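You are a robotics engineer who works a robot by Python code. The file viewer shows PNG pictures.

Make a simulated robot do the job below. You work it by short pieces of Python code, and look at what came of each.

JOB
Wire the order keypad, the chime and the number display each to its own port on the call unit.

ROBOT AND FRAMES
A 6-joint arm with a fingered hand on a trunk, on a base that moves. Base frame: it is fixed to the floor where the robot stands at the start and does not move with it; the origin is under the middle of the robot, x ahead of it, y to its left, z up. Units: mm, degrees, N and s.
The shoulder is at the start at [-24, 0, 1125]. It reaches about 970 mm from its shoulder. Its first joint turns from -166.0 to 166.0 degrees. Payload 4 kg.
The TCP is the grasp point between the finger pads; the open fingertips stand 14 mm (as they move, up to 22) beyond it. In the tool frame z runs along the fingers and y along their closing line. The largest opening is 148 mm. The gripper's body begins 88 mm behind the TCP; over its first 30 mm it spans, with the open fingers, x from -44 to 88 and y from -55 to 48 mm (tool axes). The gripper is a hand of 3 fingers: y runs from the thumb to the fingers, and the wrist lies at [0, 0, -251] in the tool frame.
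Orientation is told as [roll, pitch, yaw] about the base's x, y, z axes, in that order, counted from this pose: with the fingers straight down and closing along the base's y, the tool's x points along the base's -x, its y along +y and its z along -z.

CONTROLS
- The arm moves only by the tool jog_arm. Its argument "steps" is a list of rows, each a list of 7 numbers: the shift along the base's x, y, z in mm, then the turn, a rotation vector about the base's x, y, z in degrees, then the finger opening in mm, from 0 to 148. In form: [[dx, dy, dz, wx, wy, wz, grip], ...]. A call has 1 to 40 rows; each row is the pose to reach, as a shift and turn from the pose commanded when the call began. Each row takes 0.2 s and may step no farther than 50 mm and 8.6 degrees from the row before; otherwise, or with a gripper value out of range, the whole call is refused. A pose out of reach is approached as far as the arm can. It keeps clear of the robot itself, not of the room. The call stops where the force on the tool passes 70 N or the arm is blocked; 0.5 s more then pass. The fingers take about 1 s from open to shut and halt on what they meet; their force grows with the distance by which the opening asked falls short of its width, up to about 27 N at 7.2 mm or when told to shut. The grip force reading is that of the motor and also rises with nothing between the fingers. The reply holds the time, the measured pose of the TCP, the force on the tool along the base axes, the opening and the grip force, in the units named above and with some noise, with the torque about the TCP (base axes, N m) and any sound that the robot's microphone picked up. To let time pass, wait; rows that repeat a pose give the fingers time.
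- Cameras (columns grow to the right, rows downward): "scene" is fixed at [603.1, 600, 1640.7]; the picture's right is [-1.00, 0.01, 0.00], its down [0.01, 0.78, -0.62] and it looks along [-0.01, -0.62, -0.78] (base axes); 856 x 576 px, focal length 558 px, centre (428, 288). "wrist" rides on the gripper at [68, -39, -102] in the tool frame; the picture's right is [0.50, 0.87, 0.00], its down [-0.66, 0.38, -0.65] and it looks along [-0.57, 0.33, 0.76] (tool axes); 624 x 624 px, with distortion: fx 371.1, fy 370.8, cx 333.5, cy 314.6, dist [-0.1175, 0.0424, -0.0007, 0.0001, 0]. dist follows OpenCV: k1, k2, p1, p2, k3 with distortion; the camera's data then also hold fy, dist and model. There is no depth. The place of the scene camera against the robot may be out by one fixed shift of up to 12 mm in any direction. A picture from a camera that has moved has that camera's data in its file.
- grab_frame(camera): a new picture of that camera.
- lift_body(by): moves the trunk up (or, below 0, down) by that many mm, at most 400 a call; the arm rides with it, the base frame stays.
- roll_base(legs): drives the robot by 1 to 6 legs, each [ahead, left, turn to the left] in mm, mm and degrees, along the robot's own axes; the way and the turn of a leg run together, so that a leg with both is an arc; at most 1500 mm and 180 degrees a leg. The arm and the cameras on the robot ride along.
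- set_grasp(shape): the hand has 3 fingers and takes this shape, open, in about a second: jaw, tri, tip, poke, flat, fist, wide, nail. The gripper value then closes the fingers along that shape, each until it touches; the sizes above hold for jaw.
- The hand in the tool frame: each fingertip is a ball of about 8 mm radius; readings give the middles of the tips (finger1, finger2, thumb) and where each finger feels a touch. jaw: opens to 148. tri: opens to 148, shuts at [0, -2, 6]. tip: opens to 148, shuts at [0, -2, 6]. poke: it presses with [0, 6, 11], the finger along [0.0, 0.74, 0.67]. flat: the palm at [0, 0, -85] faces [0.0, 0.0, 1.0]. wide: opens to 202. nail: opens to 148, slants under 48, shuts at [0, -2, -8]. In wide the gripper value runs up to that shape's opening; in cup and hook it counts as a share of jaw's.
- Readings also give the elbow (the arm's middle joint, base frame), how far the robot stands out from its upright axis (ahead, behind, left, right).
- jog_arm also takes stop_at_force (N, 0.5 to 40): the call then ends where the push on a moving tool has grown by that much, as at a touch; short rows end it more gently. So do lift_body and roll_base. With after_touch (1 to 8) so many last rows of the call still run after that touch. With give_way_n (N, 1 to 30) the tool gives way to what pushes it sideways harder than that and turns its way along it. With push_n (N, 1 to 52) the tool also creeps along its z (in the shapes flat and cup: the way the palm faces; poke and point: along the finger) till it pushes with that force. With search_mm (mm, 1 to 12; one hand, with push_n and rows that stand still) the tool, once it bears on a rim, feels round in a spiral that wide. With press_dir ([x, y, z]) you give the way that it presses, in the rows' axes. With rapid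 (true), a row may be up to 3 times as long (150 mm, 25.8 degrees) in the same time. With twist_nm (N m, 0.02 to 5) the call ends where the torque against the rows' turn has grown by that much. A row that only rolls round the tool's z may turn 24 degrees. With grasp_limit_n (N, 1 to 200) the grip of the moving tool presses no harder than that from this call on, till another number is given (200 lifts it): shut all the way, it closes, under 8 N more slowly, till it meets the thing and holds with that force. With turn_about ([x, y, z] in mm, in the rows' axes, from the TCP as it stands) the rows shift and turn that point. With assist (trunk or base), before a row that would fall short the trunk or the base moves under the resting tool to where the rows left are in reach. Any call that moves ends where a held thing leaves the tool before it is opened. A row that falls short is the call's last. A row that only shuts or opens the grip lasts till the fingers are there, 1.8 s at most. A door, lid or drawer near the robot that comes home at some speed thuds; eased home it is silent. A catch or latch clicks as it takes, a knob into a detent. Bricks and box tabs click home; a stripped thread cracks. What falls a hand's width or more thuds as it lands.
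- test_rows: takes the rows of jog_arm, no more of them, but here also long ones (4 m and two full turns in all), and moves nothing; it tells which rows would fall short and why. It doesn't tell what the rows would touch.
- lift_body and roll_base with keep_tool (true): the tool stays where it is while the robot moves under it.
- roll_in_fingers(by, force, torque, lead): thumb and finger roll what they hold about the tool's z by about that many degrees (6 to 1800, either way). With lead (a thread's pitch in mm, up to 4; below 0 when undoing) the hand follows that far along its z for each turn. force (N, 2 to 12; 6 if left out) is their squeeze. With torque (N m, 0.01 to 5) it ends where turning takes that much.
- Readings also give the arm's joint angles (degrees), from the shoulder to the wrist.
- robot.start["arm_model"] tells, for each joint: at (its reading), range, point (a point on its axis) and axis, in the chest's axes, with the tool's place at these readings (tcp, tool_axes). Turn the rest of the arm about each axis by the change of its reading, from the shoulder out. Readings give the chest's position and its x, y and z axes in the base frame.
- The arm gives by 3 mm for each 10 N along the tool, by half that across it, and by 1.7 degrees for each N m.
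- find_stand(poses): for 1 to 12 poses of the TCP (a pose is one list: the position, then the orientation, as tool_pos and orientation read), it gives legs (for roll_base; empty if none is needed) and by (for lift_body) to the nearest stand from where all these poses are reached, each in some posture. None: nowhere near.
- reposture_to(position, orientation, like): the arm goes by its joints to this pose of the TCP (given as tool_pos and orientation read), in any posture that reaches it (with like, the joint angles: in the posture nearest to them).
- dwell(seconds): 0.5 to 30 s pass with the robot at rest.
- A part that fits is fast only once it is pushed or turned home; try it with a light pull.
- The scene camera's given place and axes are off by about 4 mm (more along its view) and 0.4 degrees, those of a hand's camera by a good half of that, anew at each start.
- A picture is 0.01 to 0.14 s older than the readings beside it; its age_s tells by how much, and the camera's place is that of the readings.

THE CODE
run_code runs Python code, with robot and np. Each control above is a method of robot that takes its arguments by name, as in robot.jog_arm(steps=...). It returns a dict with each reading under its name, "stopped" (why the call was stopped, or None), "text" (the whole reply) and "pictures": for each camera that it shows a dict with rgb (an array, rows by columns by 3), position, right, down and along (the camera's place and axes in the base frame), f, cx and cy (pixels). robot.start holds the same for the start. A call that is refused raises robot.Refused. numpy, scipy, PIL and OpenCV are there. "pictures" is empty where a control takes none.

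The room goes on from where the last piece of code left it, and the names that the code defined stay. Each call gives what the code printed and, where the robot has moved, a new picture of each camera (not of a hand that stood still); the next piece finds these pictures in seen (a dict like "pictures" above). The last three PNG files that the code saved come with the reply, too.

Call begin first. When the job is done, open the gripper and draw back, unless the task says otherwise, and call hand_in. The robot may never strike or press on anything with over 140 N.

Request:
begin()

```text
The code runs in /workdir/runs/start0.
time_s: 0.0
tool_pos: [322.0, -125.7, 1114.7]
orientation: [0.0, -0.1, 0.1]
wrist_force: [-0.2, -0.1, -0.6]
moment: [-0.06, -0.03, 0.01]
gripper_width: 148.0
gripper_force: 0.0
shape: jaw
fingertips: [[70.7, 40.8, 6.3], [-70.6, 40.7, 5.2], [-0.1, -82.2, 5.4]]
joint angles: [22.0, -5.6, 0.0, 117.5, 3.2, 61.1, -113.4]
elbow: [27.2, 1.8, 1498.3]
trunk travel left (down, up): [-275.0, 42.0]
robot x, y, heading: [1.4, 1.2, 0.0]
stands out: [404.0, 278.0, 347.0, 260.0]
chest position: [-53.8, -0.1, 1128.7]
chest axes: [[0.9912, 0.0, -0.1322], [0.0, 1.0, 0.0], [0.1322, 0.0, 0.9912]]
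at 0 s; pictures: scene, wrist
```

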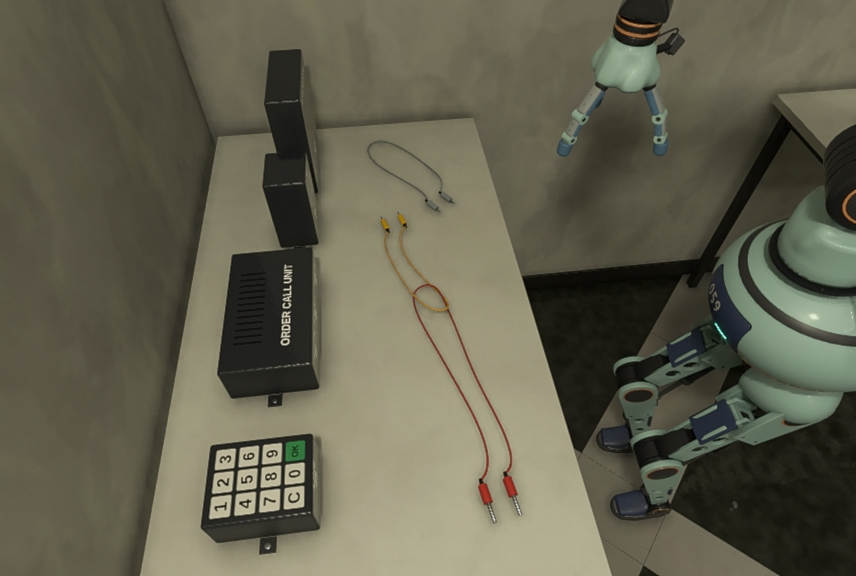

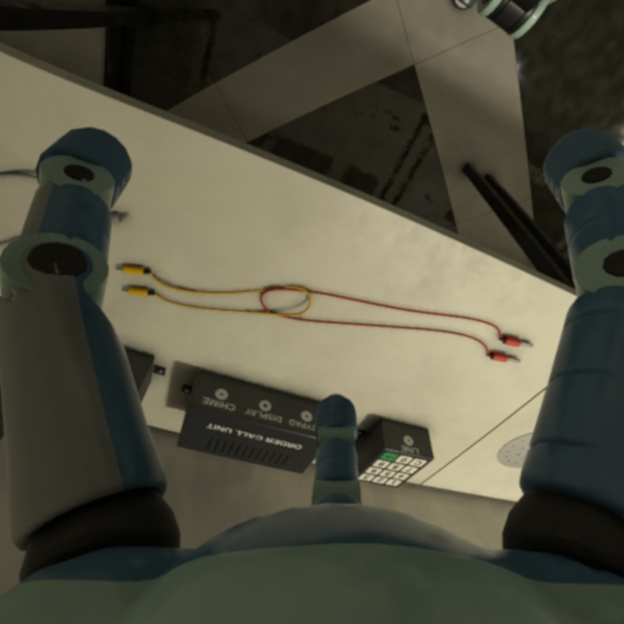

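```python
import numpy as np, cv2
from PIL import Image
s=robot.start
print({k:v for k,v in s.items() if k not in('pictures','text')})
for k,p in s['pictures'].items():
    print(k,{a:b for a,b in p.items() if a!='rgb'})
def save(rgb,name,box=None,sc=2):
    im=Image.fromarray(rgb)
    if box: im=im.crop(box)
    im=im.resize((int(im.width*sc),int(im.height*sc)),Image.LANCZOS)
    im.save(name)
save(s['pictures']['scene']['rgb'],'a.png',(150,20,620,576),2.2)
save(s['pictures']['wrist']['rgb'],'b.png',(0,150,624,520),2)
```

```text
{'stopped': None, 'time_s': 0.0, 'tool_pos': [322.0, -125.7, 1114.7], 'orientation': [0.0, -0.1, 0.1], 'wrist_force': [-0.2, -0.1, -0.6], 'moment': [-0.06, -0.03, 0.01], 'gripper_width': 148.0, 'gripper_force': 0.0, 'shape': 'jaw', 'fingertips': [[70.7, 40.8, 6.3], [-70.6, 40.7, 5.2], [-0.1, -82.2, 5.4]], 'joint angles': [22.0, -5.6, 0.0, 117.5, 3.2, 61.1, -113.4], 'elbow': [27.2, 1.8, 1498.3], 'trunk travel left (down, up)': [-275.0, 42.0], 'robot x, y, heading': [1.4, 1.2, 0.0], 'stands out': [404.0, 278.0, 347.0, 260.0], 'chest position': [-53.8, -0.1, 1128.7], 'chest axes': [[0.9912, 0.0, -0.1322], [0.0, 1.0, 0.0], [0.1322, 0.0, 0.9912]], 'arm_model': {'at': [22.03, -5.64, 0.0, 117.49, 3.24, 61.13, -113.42], 'range': [[-164.0, 164.0], [-84.0, 118.0], [0.0, 0.0], [2.0, 147.0], [-164.0, 164.0], [-115.0, 115.0], [-172.0, 172.0]], 'point': [[30.0, 0.0, -167.5], [30.0, 0.0, 0.0], [19.8, 4.1, 111.8], [31.0, -0.4, 376.3], [139.3, -44.2, 370.5], [341.5, -126.0, 283.0], [350.7, -126.0, 213.6]], 'axis': [[0.0, 0.0, -1.0], [0.375, 0.927, 0.0], [0.0, 0.0, 0.0], [0.375, 0.927, 0.0], [0.8604, -0.3481, -0.3722], [0.3939, 0.9176, 0.0525], [0.1324, -0.0001, -0.9912]], 'slides': [False, False, False, False, False, False, False], 'tcp': [374.7, -126.0, 34.5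], 'tool_axes': [[-0.9912, 0.0, -0.1324], [0.0, 1.0, -0.0001], [0.1324, -0.0001, -0.9912]]}}
scene {'position': array([ 603.1,  600. , 1640.7]), 'right': array([-0.9999,  0.015 ,  0.    ]), 'down': array([ 0.0117,  0.7816, -0.6237]), 'along': array([-0.0094, -0.6237, -0.7816]), 'f': 557.7, 'cx': 428.0, 'cy': 288.0, 'age_s': 0.045}
wrist {'position': array([ 253.3, -165.4, 1216.8]), 'right': array([-4.990e-01,  8.666e-01, -1.000e-04]), 'down': array([0.6554, 0.3774, 0.6543]), 'along': array([ 0.5671,  0.3264, -0.7563]), 'f': 371.1, 'cx': 333.5, 'cy': 314.6, 'fy': 370.8, 'dist': array([-1.175e-01,  4.240e-02, -7.000e-04,  1.000e-04,  0.000e+00]), 'model': 'radial', 'age_s': 0.037}
at 0 s; pictures: a.png, b.png
```

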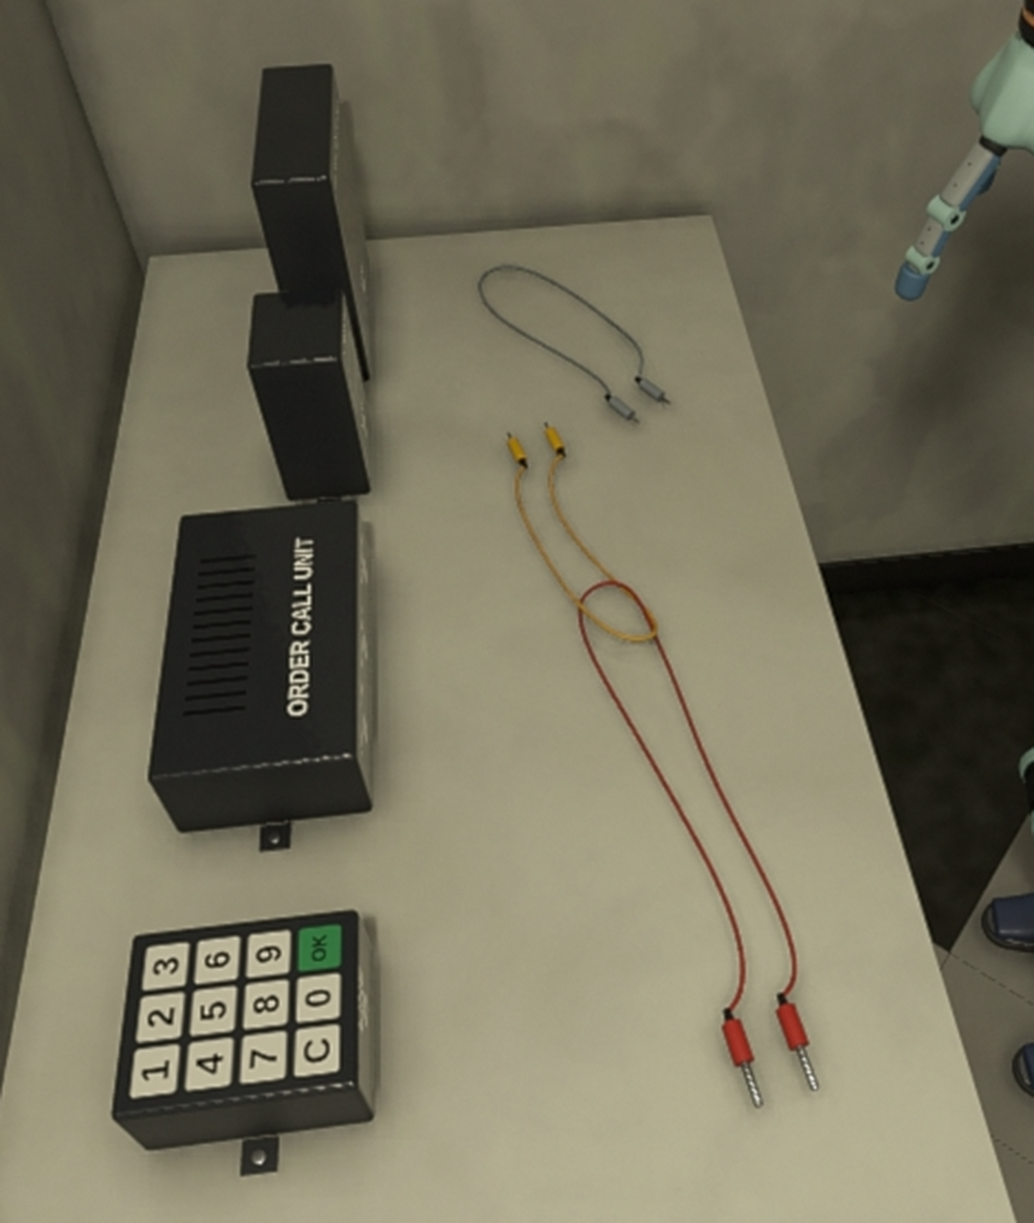

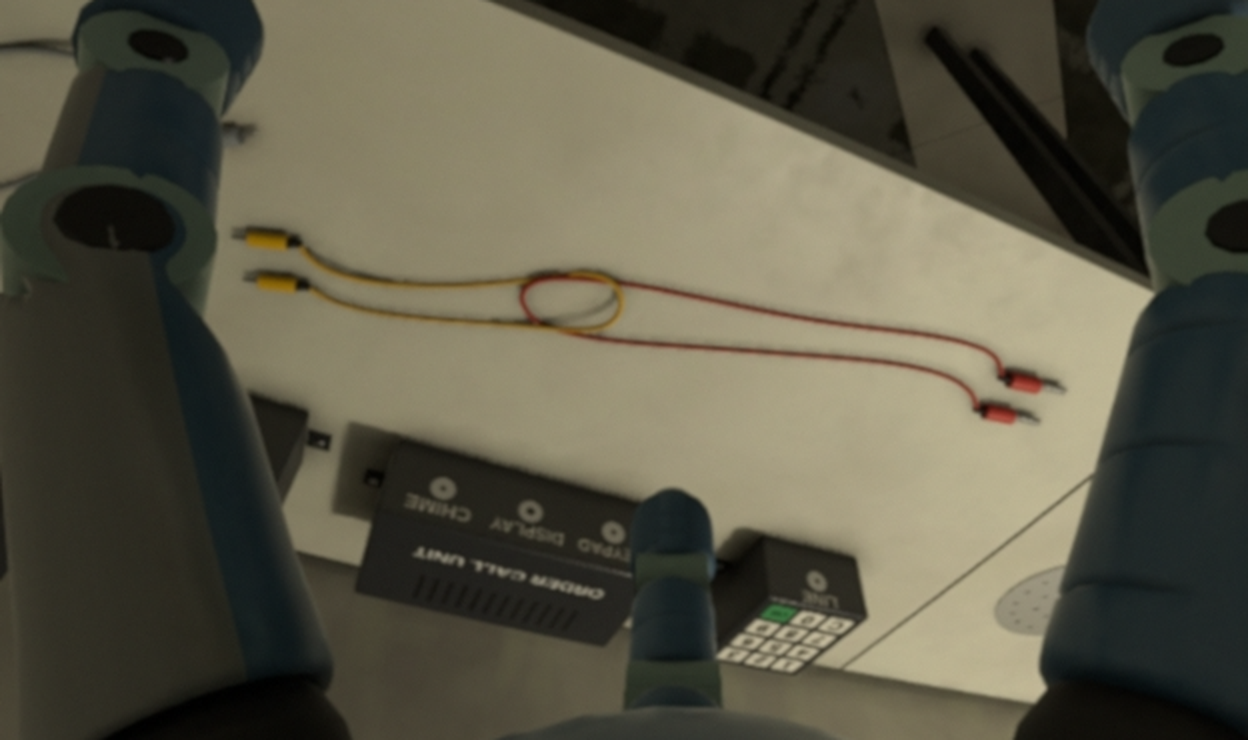

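```python
from scipy.spatial.transform import Rotation as Rot
def ray(p,u,v):
    if 'dist' in p and p.get('dist') is not None:
        K=np.array([[p['f'],0,p['cx']],[0,p.get('fy',p['f']),p['cy']],[0,0,1]])
        x,y=cv2.undistortPointsIter(np.array([[[u,v]]],float),K,np.array(p['dist'],float),None,None,(3,50,1e-9))[0,0]
    else:
        x,y=(u-p['cx'])/p['f'],(v-p['cy'])/p['f']
    d=x*np.array(p['right'])+y*np.array(p['down'])+np.array(p['along'])
    return np.array(p['position'],float),d/np.linalg.norm(d)
def proj(p,X):
    X=np.atleast_2d(np.array(X,float))-p['position']
    x=X@p['right'];y=X@p['down'];z=X@p['along']
    x=x/z;y=y/z
    if 'dist' in p and p.get('dist') is not None:
        k1,k2,p1,p2,k3=p['dist'];r2=x*x+y*y
        f=1+k1*r2+k2*r2*r2+k3*r2**3
        x,y=x*f+2*p1*x*y+p2*(r2+2*x*x),y*f+p1*(r2+2*y*y)+2*p2*x*y
    return np.stack([p['f']*x+p['cx'],p.get('fy',p['f'])*y+p['cy']],1).squeeze()
def tri(obs):
    A=np.zeros((3,3));b=np.zeros(3)
    R=[ray(*o) for o in obs]
    for o,d in R:
        M=np.eye(3)-np.outer(d,d);A+=M;b+=M@o
    X=np.linalg.solve(A,b)
    return X.round(1),[round(float(np.linalg.norm(np.cross(X-o,d))),1) for o,d in R]
def onz(p,u,v,z):
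    o,d=ray(p,u,v);return (o+d*(z-o[2])/d[2]).round(1)
def onplane(p,u,v,P,n):
    o,d=ray(p,u,v);return (o+d*((np.array(P)-o)@n)/(d@n)).round(1)
S0=s['pictures']['scene'];W0=s['pictures']['wrist']
def sa(x,y):return (150+x/2.2,20+y/2.2)
def wb(x,y):return (x/2,150+y/2)
for n,a,b in [('redA',(738,1041),(997,414)),('redB',(792,1025),(1024,382)),('yelA',(516,449),(277,283)),('yelB',(555,439),(268,239)),('OK',(319,947),(778,613)),('k1',(155,1070),(791,665)),('unit tl',(182,517),(357,590))]:
    print(n,tri([(S0,*sa(*a)),(W0,*wb(*b))]))
```

```text
redA (array([513.8, 317.2, 789. ]), [2.0, 2.0])
redB (array([474.8, 307.3, 789.2]), [1.1, 1.1])
yelA (array([ 683. , -256.7,  787.4]), [1.4, 1.4])
yelB (array([ 645.1, -270.4,  787.4]), [1.2, 1.2])
OK (array([793.3, 273.4, 854.3]), [0.5, 0.5])
k1 (array([882.7, 353.8, 856.5]), [1.4, 1.4])
unit tl (array([ 957.9, -104.9,  861.1]), [1.6, 1.6])
at 0 s; pictures: none, as the robot has not moved
```

```python
for n,uv in dict(tfr=(473,118),tfl=(610,575),tbr=(217,137),tbl=(141,575),unitFL=sa(371,810),unitBL=sa(181,831),keyFL=sa(374,1118),keyBL=sa(147,1148),chFL=sa(369,492),chBL=sa(288,498),dispFL=sa(368,381),g1=sa(621,409),g2=sa(652,391),gloop=sa(500,268),yl=sa(650,638),rl=sa(600,583)).items():
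    print(n,onz(S0,*uv,782))
for n,b in dict(chime=(443,488),disp=(531,511),key=(613,532),line=(817,581)).items():
    print(n,onplane(W0,*wb(*b),[785,0,0],np.array([1,0,0.])))
R0=np.diag([-1.,1,-1])
def Rof(o): return Rot.from_euler('xyz',o,degrees=True).as_matrix()@R0
def oof(R): return Rot.from_matrix(R@R0).as_euler('xyz',degrees=True)
print(robot.find_stand(poses=[[740,300,815,0,-25,0],[740,-400,815,0,-25,0],[490,310,790,0,-25,0]]))
print(robot.find_stand(poses=[[740,0,815,0,-25,0]]))
```

```text
tfr [ 467.1 -649.6  782. ]
tfl [346.3 431.3 782. ]
tbr [1115.7 -578.6  782. ]
tbl [1001.2  421.5  782. ]
unitFL [784.5 132.8 782. ]
unitBL [929.6 148.8 782. ]
keyFL [757.9 362.9 782. ]
keyBL [905.  379.4 782. ]
chFL [ 822.9 -208.1  782. ]
chBL [ 899.2 -201.4  782. ]
dispFL [ 841.  -365.5  782. ]
g1 [ 579.7 -319.5  782. ]
g2 [ 547.3 -345.8  782. ]
gloop [ 712.1 -553.   782. ]
yl [560.2 -31.  782. ]
rl [603.1 -93.  782. ]
chime [785.  -77.5 838.6]
disp [785.    2.4 832.6]
key [785.   83.2 826.8]
line [785.  323.4 809.1]
{'stopped': None, 'text': 'legs: [[225.0, -75.0, 0.0]]\nby: 0.0', 'legs': [[225.0, -75.0, 0.0]], 'by': 0.0, 'pictures': {}}
{'stopped': None, 'text': 'legs: [[150.0, 0.0, 0.0]]\nby: 0.0', 'legs': [[150.0, 0.0, 0.0]], 'by': 0.0, 'pictures': {}}
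at 0 s; pictures: scene, wrist
```

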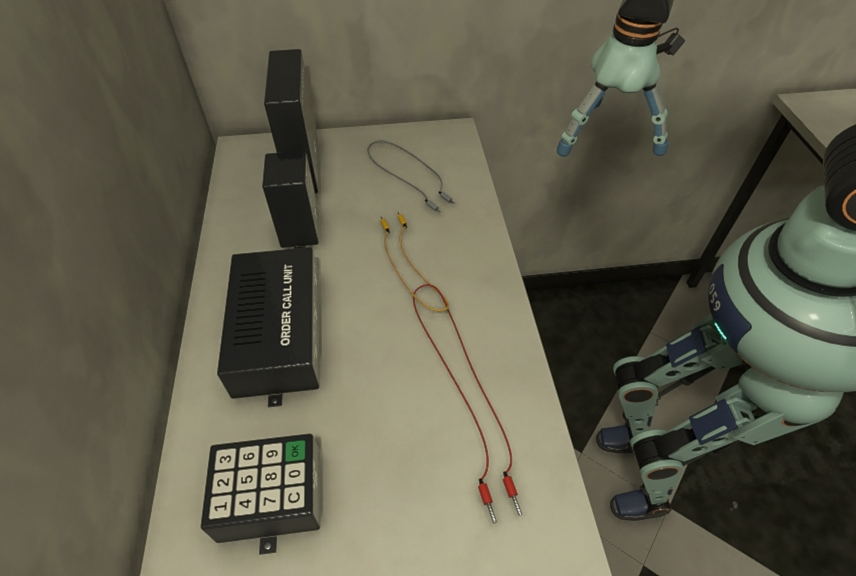

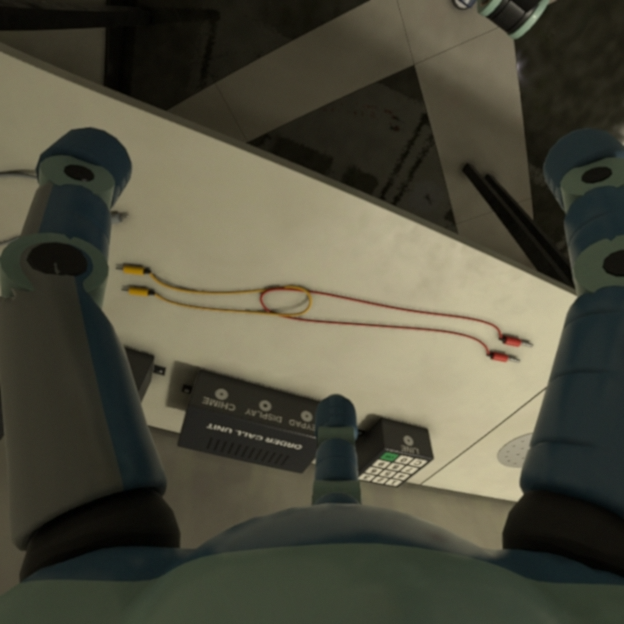

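```python
last=s
def show(r,keys=('stopped','time_s','tool_pos','orientation','wrist_force','moment','gripper_width','gripper_force','joint angles')):
    print({k:r.get(k) for k in keys})
def upd(r):
    global last
    last=r;return r
r=upd(robot.roll_base(legs=[[170,-20,6]]))
print(r['text'])
```

```text
time_s: 1.8
tool_pos: [505.4, -101.7, 1114.0]
orientation: [0.0, 0.0, 6.1]
wrist_force: [0.8, -0.8, -0.1]
moment: [0.01, -0.01, -0.01]
gripper_width: 148.0
gripper_force: 0.1
shape: jaw
fingertips: [[70.7, 40.8, 6.3], [-70.6, 40.7, 5.2], [-0.1, -82.2, 5.4]]
joint angles: [22.0, -5.6, 0.0, 117.5, 3.2, 61.1, -113.4]
elbow: [197.9, -9.2, 1498.5]
trunk travel left (down, up): [-275.0, 42.0]
robot x, y, heading: [171.7, -10.6, 6.2]
stands out: [405.0, 277.0, 347.0, 260.0]
chest position: [118.8, -17.1, 1128.7]
chest axes: [[0.9855, 0.1057, -0.1328], [-0.1066, 0.9943, 0.0002], [0.1321, 0.014, 0.9911]]
at 2 s; pictures: scene, wrist
```

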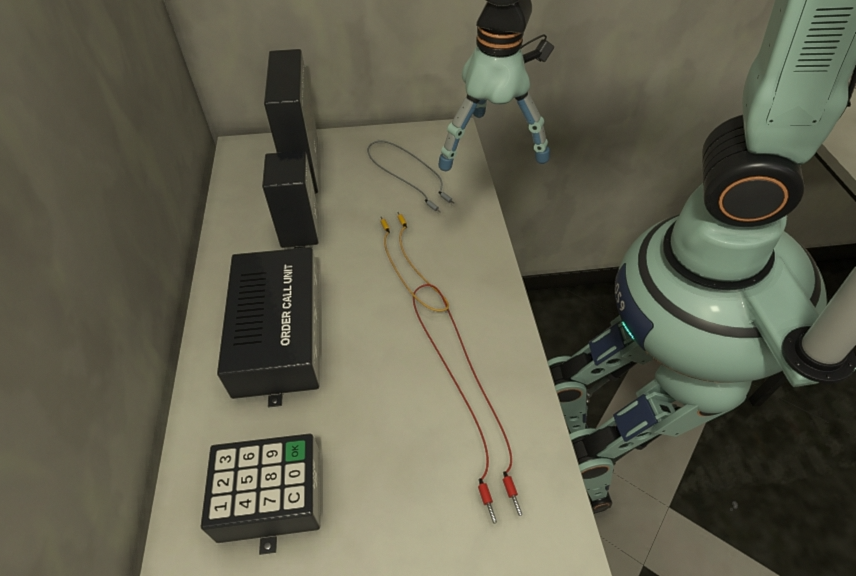

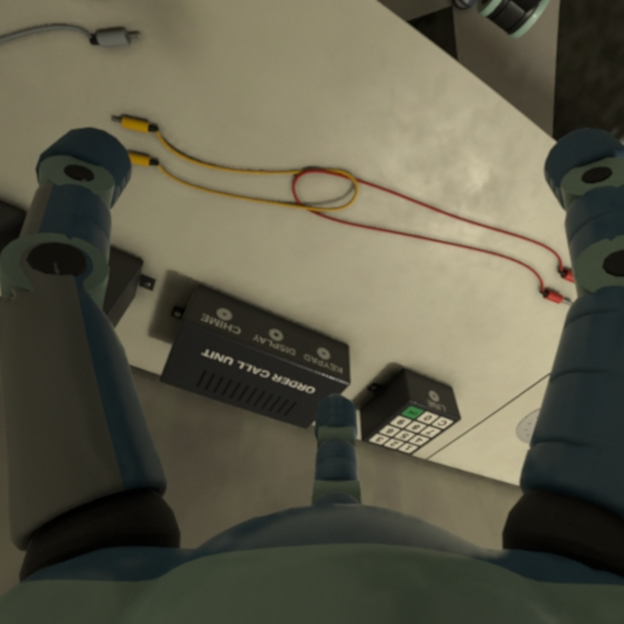

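```python
cmdP=np.array(last['tool_pos']);cmdR=Rof(last['orientation']);cmdG=148
def sync():
    global cmdP,cmdR
    cmdP=np.array(last['tool_pos'],float);cmdR=Rof(last['orientation'])
def mkrows(P,R,g,step=30,rstep=6,hold=0):
    d=np.array(P,float)-cmdP
    w=Rot.from_matrix(R@cmdR.T).as_rotvec(degrees=True)
    n=int(max(1,np.ceil(np.linalg.norm(d)/step),np.ceil(np.linalg.norm(w)/rstep)))
    rows=[[*map(float,d*i/n),*map(float,w*i/n),float(g)] for i in range(1,n+1)]
    return rows+[rows[-1]]*hold
def goto(P=None,o=None,g=None,step=30,rstep=6,hold=0,R=None,quiet=False,test=True,**kw):
    global cmdP,cmdR,cmdG
    P=cmdP.copy() if P is None else np.array(P,float)
    if R is None: R=cmdR if o is None else Rof(o)
    g=cmdG if g is None else g
    rows=mkrows(P,R,g,step,rstep,hold)
    assert len(rows)<=40,len(rows)
    r=upd(robot.jog_arm(steps=rows,**kw))
    cmdG=g
    if r['stopped'] or 'push_n' in kw or 'give_way_n' in kw or np.linalg.norm(np.array(r['tool_pos'])-P)>6:
        sync()
        if not quiet: print('SYNC',r['text'].split('\n')[0:3])
    else: cmdP=P;cmdR=R
    if not quiet: show(r)
    return r
def test(P,o=None,R=None):
    if R is None: R=cmdR if o is None else Rof(o)
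    print(robot.test_rows(steps=mkrows(P,R,cmdG,50,8))['text'])
def grab(c='wrist'):
    return robot.grab_frame(camera=c)['pictures'][c]
def savew(p,name,box=None,sc=2,gam=0.7,rot=True):
    im=(255*(p['rgb']/255.)**gam).astype(np.uint8)
    save(im,name,box,sc)
test([660,0,900],[0,-20,-10])
r=goto([660,0,900],[0,-20,-10])
print(r['text'])
V={}
V['u1']=grab()
savew(V['u1'],'a.png')
```

```text
every row is in reach
fingertips at the last pose, as now bent (base frame): [[603.0, 51.0, 870.0], [734.0, 28.0, 919.0], [647.0, -81.0, 895.0]]
{'stopped': None, 'time_s': 4.4, 'tool_pos': [659.1, -0.2, 900.5], 'orientation': [0.2, -19.9, -9.9], 'wrist_force': [0.0, 0.6, 0.4], 'moment': [-0.01, -0.01, -0.01], 'gripper_width': 148.0, 'gripper_force': 0.1, 'joint angles': [2.5, 24.6, 0.0, 119.5, -25.4, 9.9, -52.1]}
time_s: 4.4
tool_pos: [659.1, -0.2, 900.5]
orientation: [0.2, -19.9, -9.9]
wrist_force: [0.0, 0.6, 0.4]
moment: [-0.01, -0.01, -0.01]
gripper_width: 148.0
gripper_force: 0.1
shape: jaw
fingertips: [[70.7, 40.8, 6.3], [-70.6, 40.7, 5.2], [-0.1, -82.2, 5.4]]
joint angles: [2.5, 24.6, 0.0, 119.5, -25.4, 9.9, -52.1]
elbow: [377.2, 3.0, 1422.8]
joints allow a turn about the tool's z of: [220.0, -120.0]
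trunk travel left (down, up): [-275.0, 42.0]
robot x, y, heading: [172.0, -10.6, 6.2]
stands out: [576.0, 278.0, 347.0, 260.0]
chest position: [118.3, -17.1, 1128.6]
chest axes: [[0.9856, 0.1058, -0.1321], [-0.1067, 0.9943, 0.0], [0.1313, 0.0141, 0.9912]]
at 4 s; pictures: scene, wrist, a.png
```

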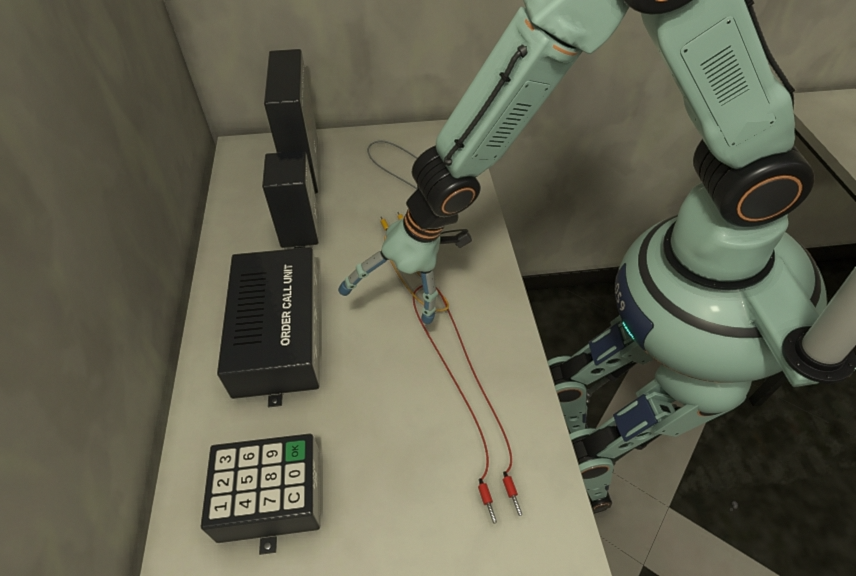

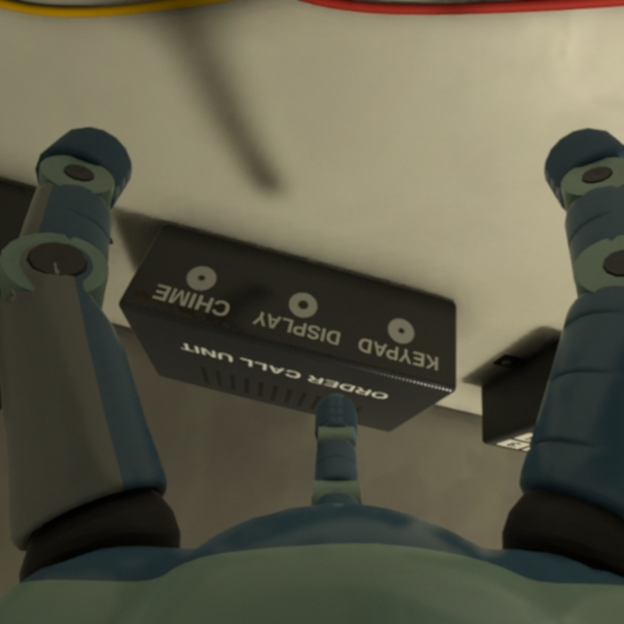

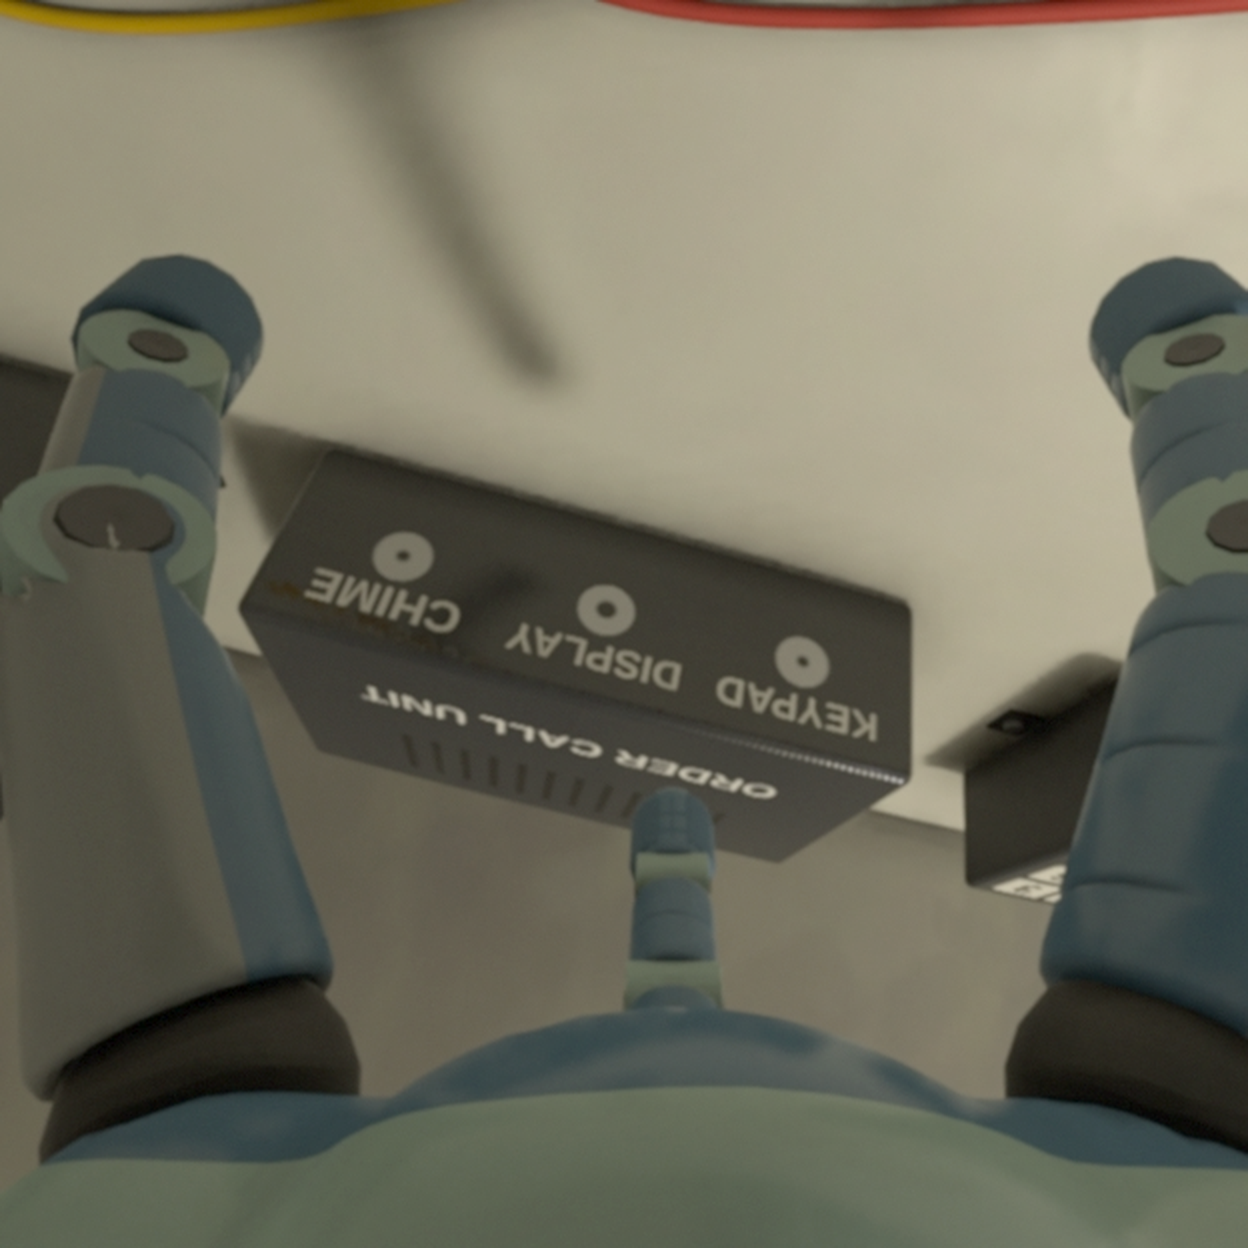

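```python
r=goto([640,150,900],[0,-20,-10]);V['u2']=grab()
r=goto([630,320,900],[0,-20,-20]);V['k1']=grab();savew(V['k1'],'a.png',(100,100,560,500),2.5)
r=goto([660,-240,900],[0,-20,-20]);V['c1']=grab();savew(V['c1'],'b.png',(100,100,560,520),2.5)
r=goto([680,-400,900],[0,-20,-20]);V['d1']=grab();savew(V['d1'],'c.png',(100,100,560,520),2.5)
```

```text
{'stopped': None, 'time_s': 6.1, 'tool_pos': [639.4, 150.2, 900.7], 'orientation': [0.0, -19.9, -10.0], 'wrist_force': [-0.2, 0.5, 0.5], 'moment': [-0.03, 0.0, 0.02], 'gripper_width': 148.0, 'gripper_force': 0.0, 'joint angles': [-17.8, 26.4, 0.0, 116.3, -45.8, 18.5, -14.4]}
{'stopped': None, 'time_s': 7.8, 'tool_pos': [630.6, 319.6, 898.9], 'orientation': [-0.3, -19.9, -19.8], 'wrist_force': [0.6, 0.8, -0.8], 'moment': [-0.01, 0.0, 0.02], 'gripper_width': 148.0, 'gripper_force': 0.0, 'joint angles': [-36.2, 37.6, 0.0, 95.0, -37.6, 37.8, 1.1]}
{'stopped': None, 'time_s': 12.1, 'tool_pos': [661.9, -240.9, 899.5], 'orientation': [0.0, -19.8, -19.8], 'wrist_force': [-0.7, -0.5, -0.2], 'moment': [-0.03, -0.01, -0.01], 'gripper_width': 148.0, 'gripper_force': 0.0, 'joint angles': [31.0, 30.2, 0.0, 109.7, 21.3, 14.8, -113.9]}
{'stopped': None, 'time_s': 13.7, 'tool_pos': [678.6, -400.6, 900.3], 'orientation': [0.1, -19.7, -19.9], 'wrist_force': [-0.3, -0.9, 0.8], 'moment': [0.03, -0.01, 0.0], 'gripper_width': 148.0, 'gripper_force': 0.0, 'joint angles': [44.9, 42.2, 0.0, 86.4, 23.8, 29.0, -127.0]}
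at 14 s; pictures: scene, wrist, a.png, b.png, c.png
```

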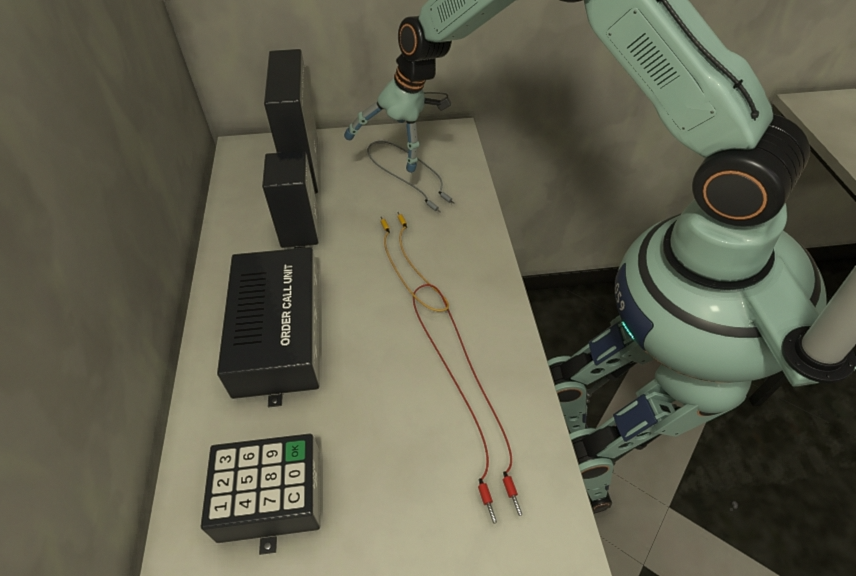

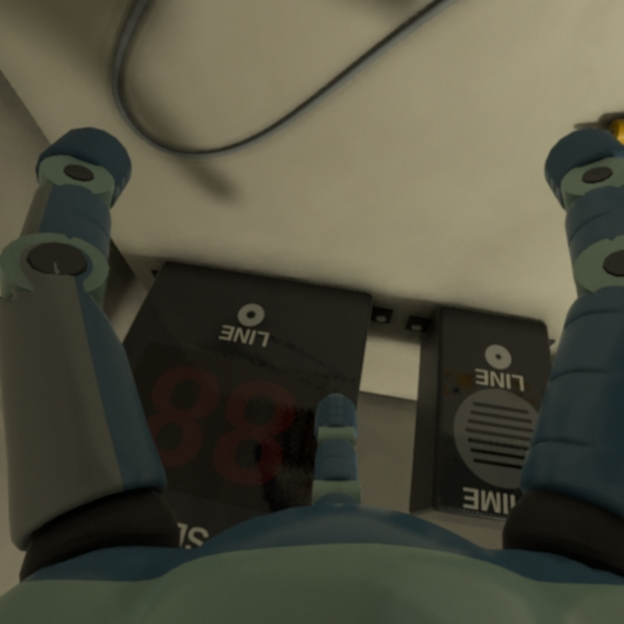

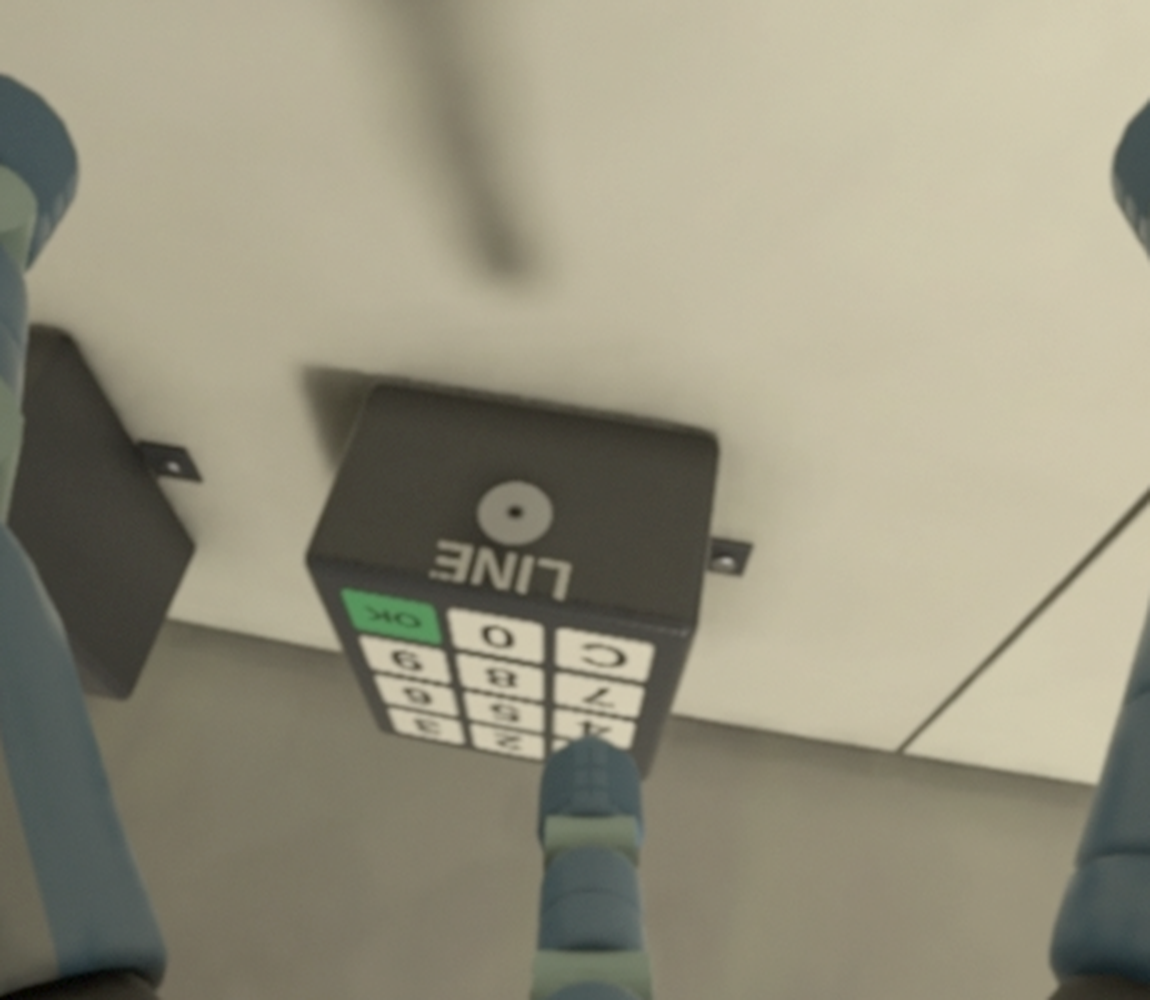

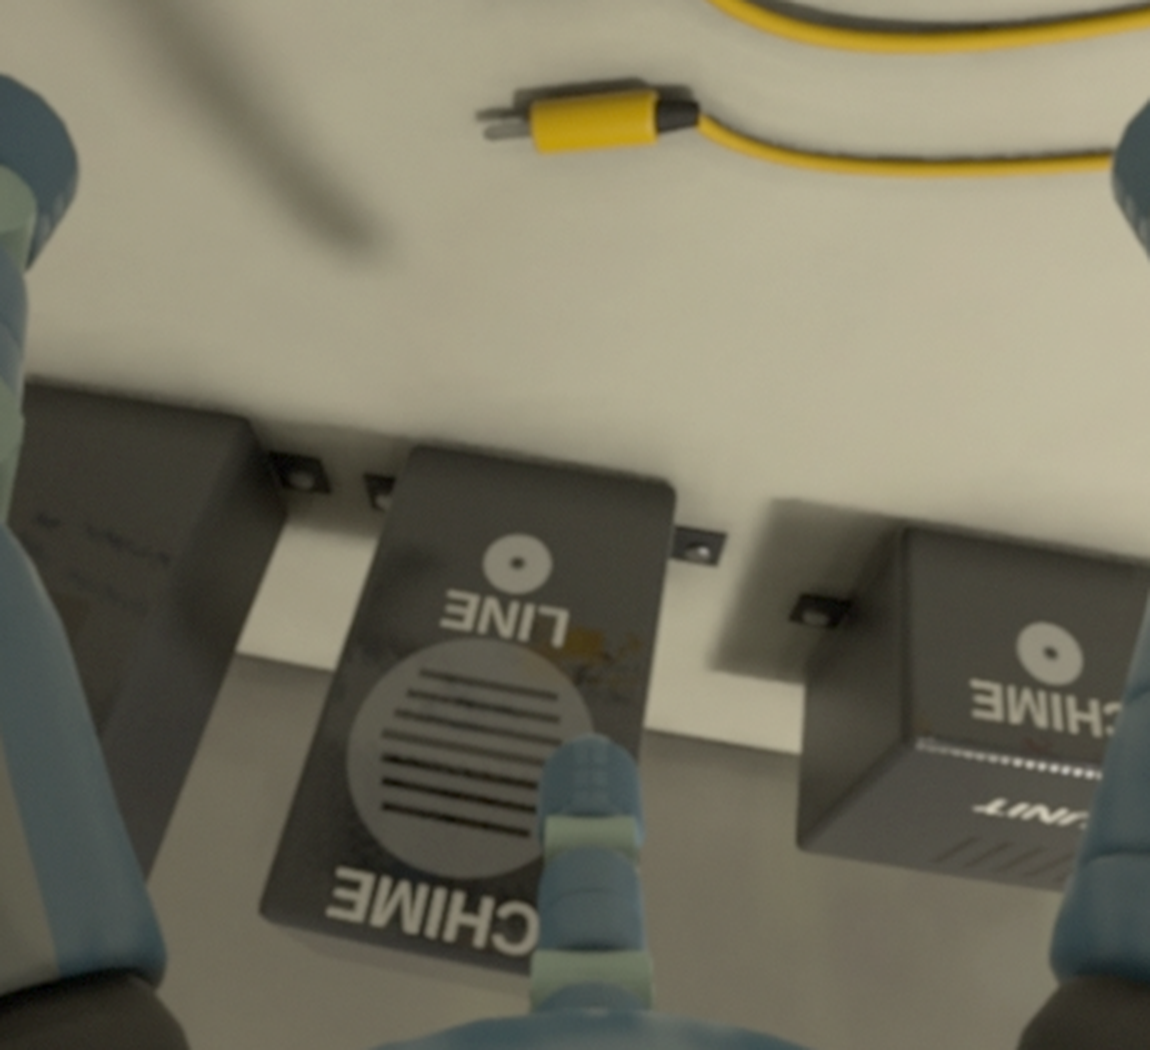

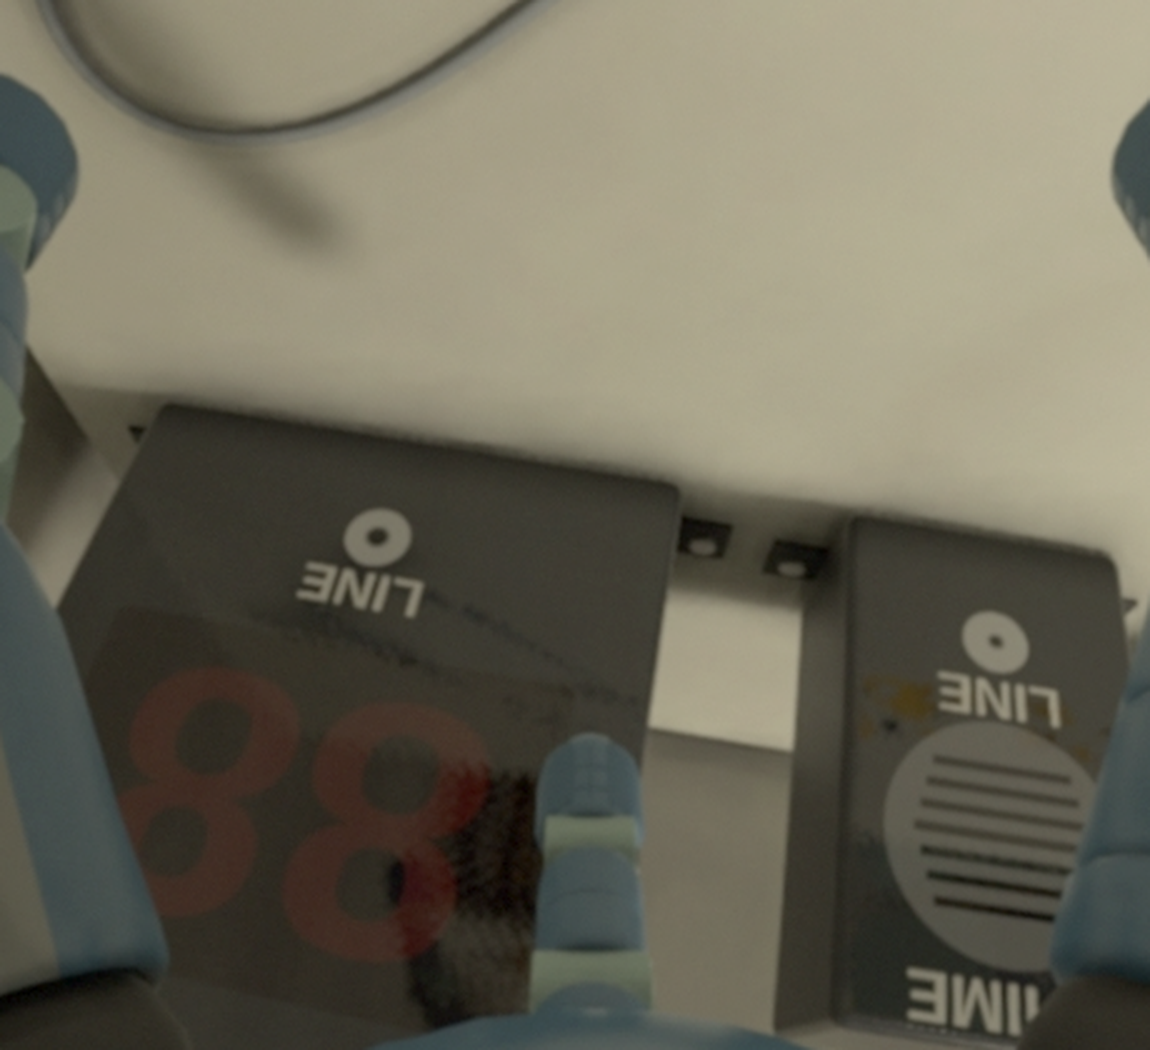

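```python
def ring(p,u,v,rad=26,dbg=False):
    g=p['rgb'].astype(np.float32).mean(2)
    k=6
    sub=cv2.getRectSubPix(g,(2*rad+1,2*rad+1),(float(u),float(v)))
    big=cv2.resize(sub,None,fx=k,fy=k,interpolation=cv2.INTER_CUBIC)
    c=big.shape[0]/2-0.5
    # radial edges from the hole outwards
    pts=[];hp=[]
    sm=cv2.GaussianBlur(big,(0,0),2)
    w=5*k;cc=int(c)
    yy,xx=np.unravel_index(np.argmin(sm[cc-w:cc+w,cc-w:cc+w]),(2*w,2*w));x0,y0=cc-w+xx,cc-w+yy
    lo=sm[y0,x0]
    for a in np.linspace(0,2*np.pi,72,endpoint=False):
        t=np.arange(0,(rad-5)*k,0.5)
        pr=cv2.remap(sm,(x0+t*np.cos(a)).astype(np.float32)[None],(y0+t*np.sin(a)).astype(np.float32)[None],cv2.INTER_LINEAR,borderMode=cv2.BORDER_REPLICATE)[0]
        d=np.gradient(pr)
        i0=np.argmax(d[:int(len(d)*0.45)])
        th=d[i0:].min()*0.6
        cand=[i for i in range(i0+1,len(d)-1) if d[i]<th and d[i]<=d[i-1] and d[i]<=d[i+1]]
        if cand:
            i=cand[0];pts.append([x0+t[i]*np.cos(a),y0+t[i]*np.sin(a)])
        hp.append([x0+t[i0]*np.cos(a),y0+t[i0]*np.sin(a)])
    pts=np.array(pts,np.float32)
    for it in range(4):
        (ex,ey),(A,B),ang=cv2.fitEllipse(pts)
        q=(pts-[ex,ey])@np.array([[np.cos(np.radians(ang)),-np.sin(np.radians(ang))],[np.sin(np.radians(ang)),np.cos(np.radians(ang))]])
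        e=np.abs(np.hypot(q[:,0]/A*2,q[:,1]/B*2)-1)
        pts=pts[e<max(0.015,np.percentile(e,85))]
    (hx,hy),(hA,hB),_=cv2.fitEllipse(np.array(hp,np.float32))
    f=lambda x,y:(u+(x-c)/k,v+(y-c)/k)
    if dbg: print('ring',np.round(f(ex,ey),2),round(A/k,1),round(B/k,1),'hole',np.round(f(hx,hy),2),round(hA/k,1),round(hB/k,1),'ratio',round(hB/B,3))
    return f(ex,ey)
obs={'uC':[('u1',201.5,277.5),('c1',100+1049/2.5,100+653/2.5)],'uD':[('u1',303,304.5)],'uK':[('u1',401,330.5)],'K':[('k1',100+515/2.5,100+512/2.5)],'C':[('c1',100+517/2.5,100+563/2.5),('d1',100+995/2.5,100+641/2.5)],'D':[('d1',100+378/2.5,100+537/2.5)]}
for n,l in obs.items():
    print(n)
    o=[(V[k],*ring(V[k],u,v,dbg=True)) for k,u,v in l]
    if len(o)>1: print(tri(o))
r=goto([600,-320,880],[0,0,-20]);V['g1']=grab();savew(V['g1'],'a.png',None,2)
savew(V['u2'],'b.png',None,2)
```

```text
uC
ring [201.09 277.93] 24.1 29.7 hole [201.22 277.47] 4.4 6.1 ratio 0.205
ring [519.54 361.03] 21.5 27.8 hole [519.85 360.82] 4.0 5.5 ratio 0.197
(array([807.3, -73.5, 823.5]), [0.1, 0.1])
uD
ring [302.7  304.69] 24.5 28.5 hole [302.72 304.37] 8.2 9.4 ratio 0.329
uK
ring [400.48 330.58] 23.0 27.7 hole [400.96 330.36] 4.1 5.4 ratio 0.193
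K
ring [305.61 304.79] 24.5 29.2 hole [305.6  304.37] 4.6 5.2 ratio 0.177
C
ring [306.47 325.12] 23.2 26.3 hole [306.47 324.89] 4.3 5.2 ratio 0.199
ring [497.69 356.49] 21.9 27.9 hole [498.03 356.29] 3.9 5.4 ratio 0.194
(array([ 827.3, -252.9,  822.9]), [0.3, 0.3])
D
ring [250.65 314.58] 22.0 26.4 hole [250.53 314.24] 7.0 8.5 ratio 0.323
{'stopped': None, 'time_s': 14.9, 'tool_pos': [599.8, -319.7, 879.5], 'orientation': [-0.1, -0.2, -20.1], 'wrist_force': [-0.7, 0.2, -0.5], 'moment': [0.01, 0.0, -0.02], 'gripper_width': 148.0, 'gripper_force': 0.1, 'joint angles': [40.5, 38.7, 0.0, 94.2, 7.2, 41.3, -109.5]}
at 15 s; pictures: scene, wrist, a.png, b.png
```

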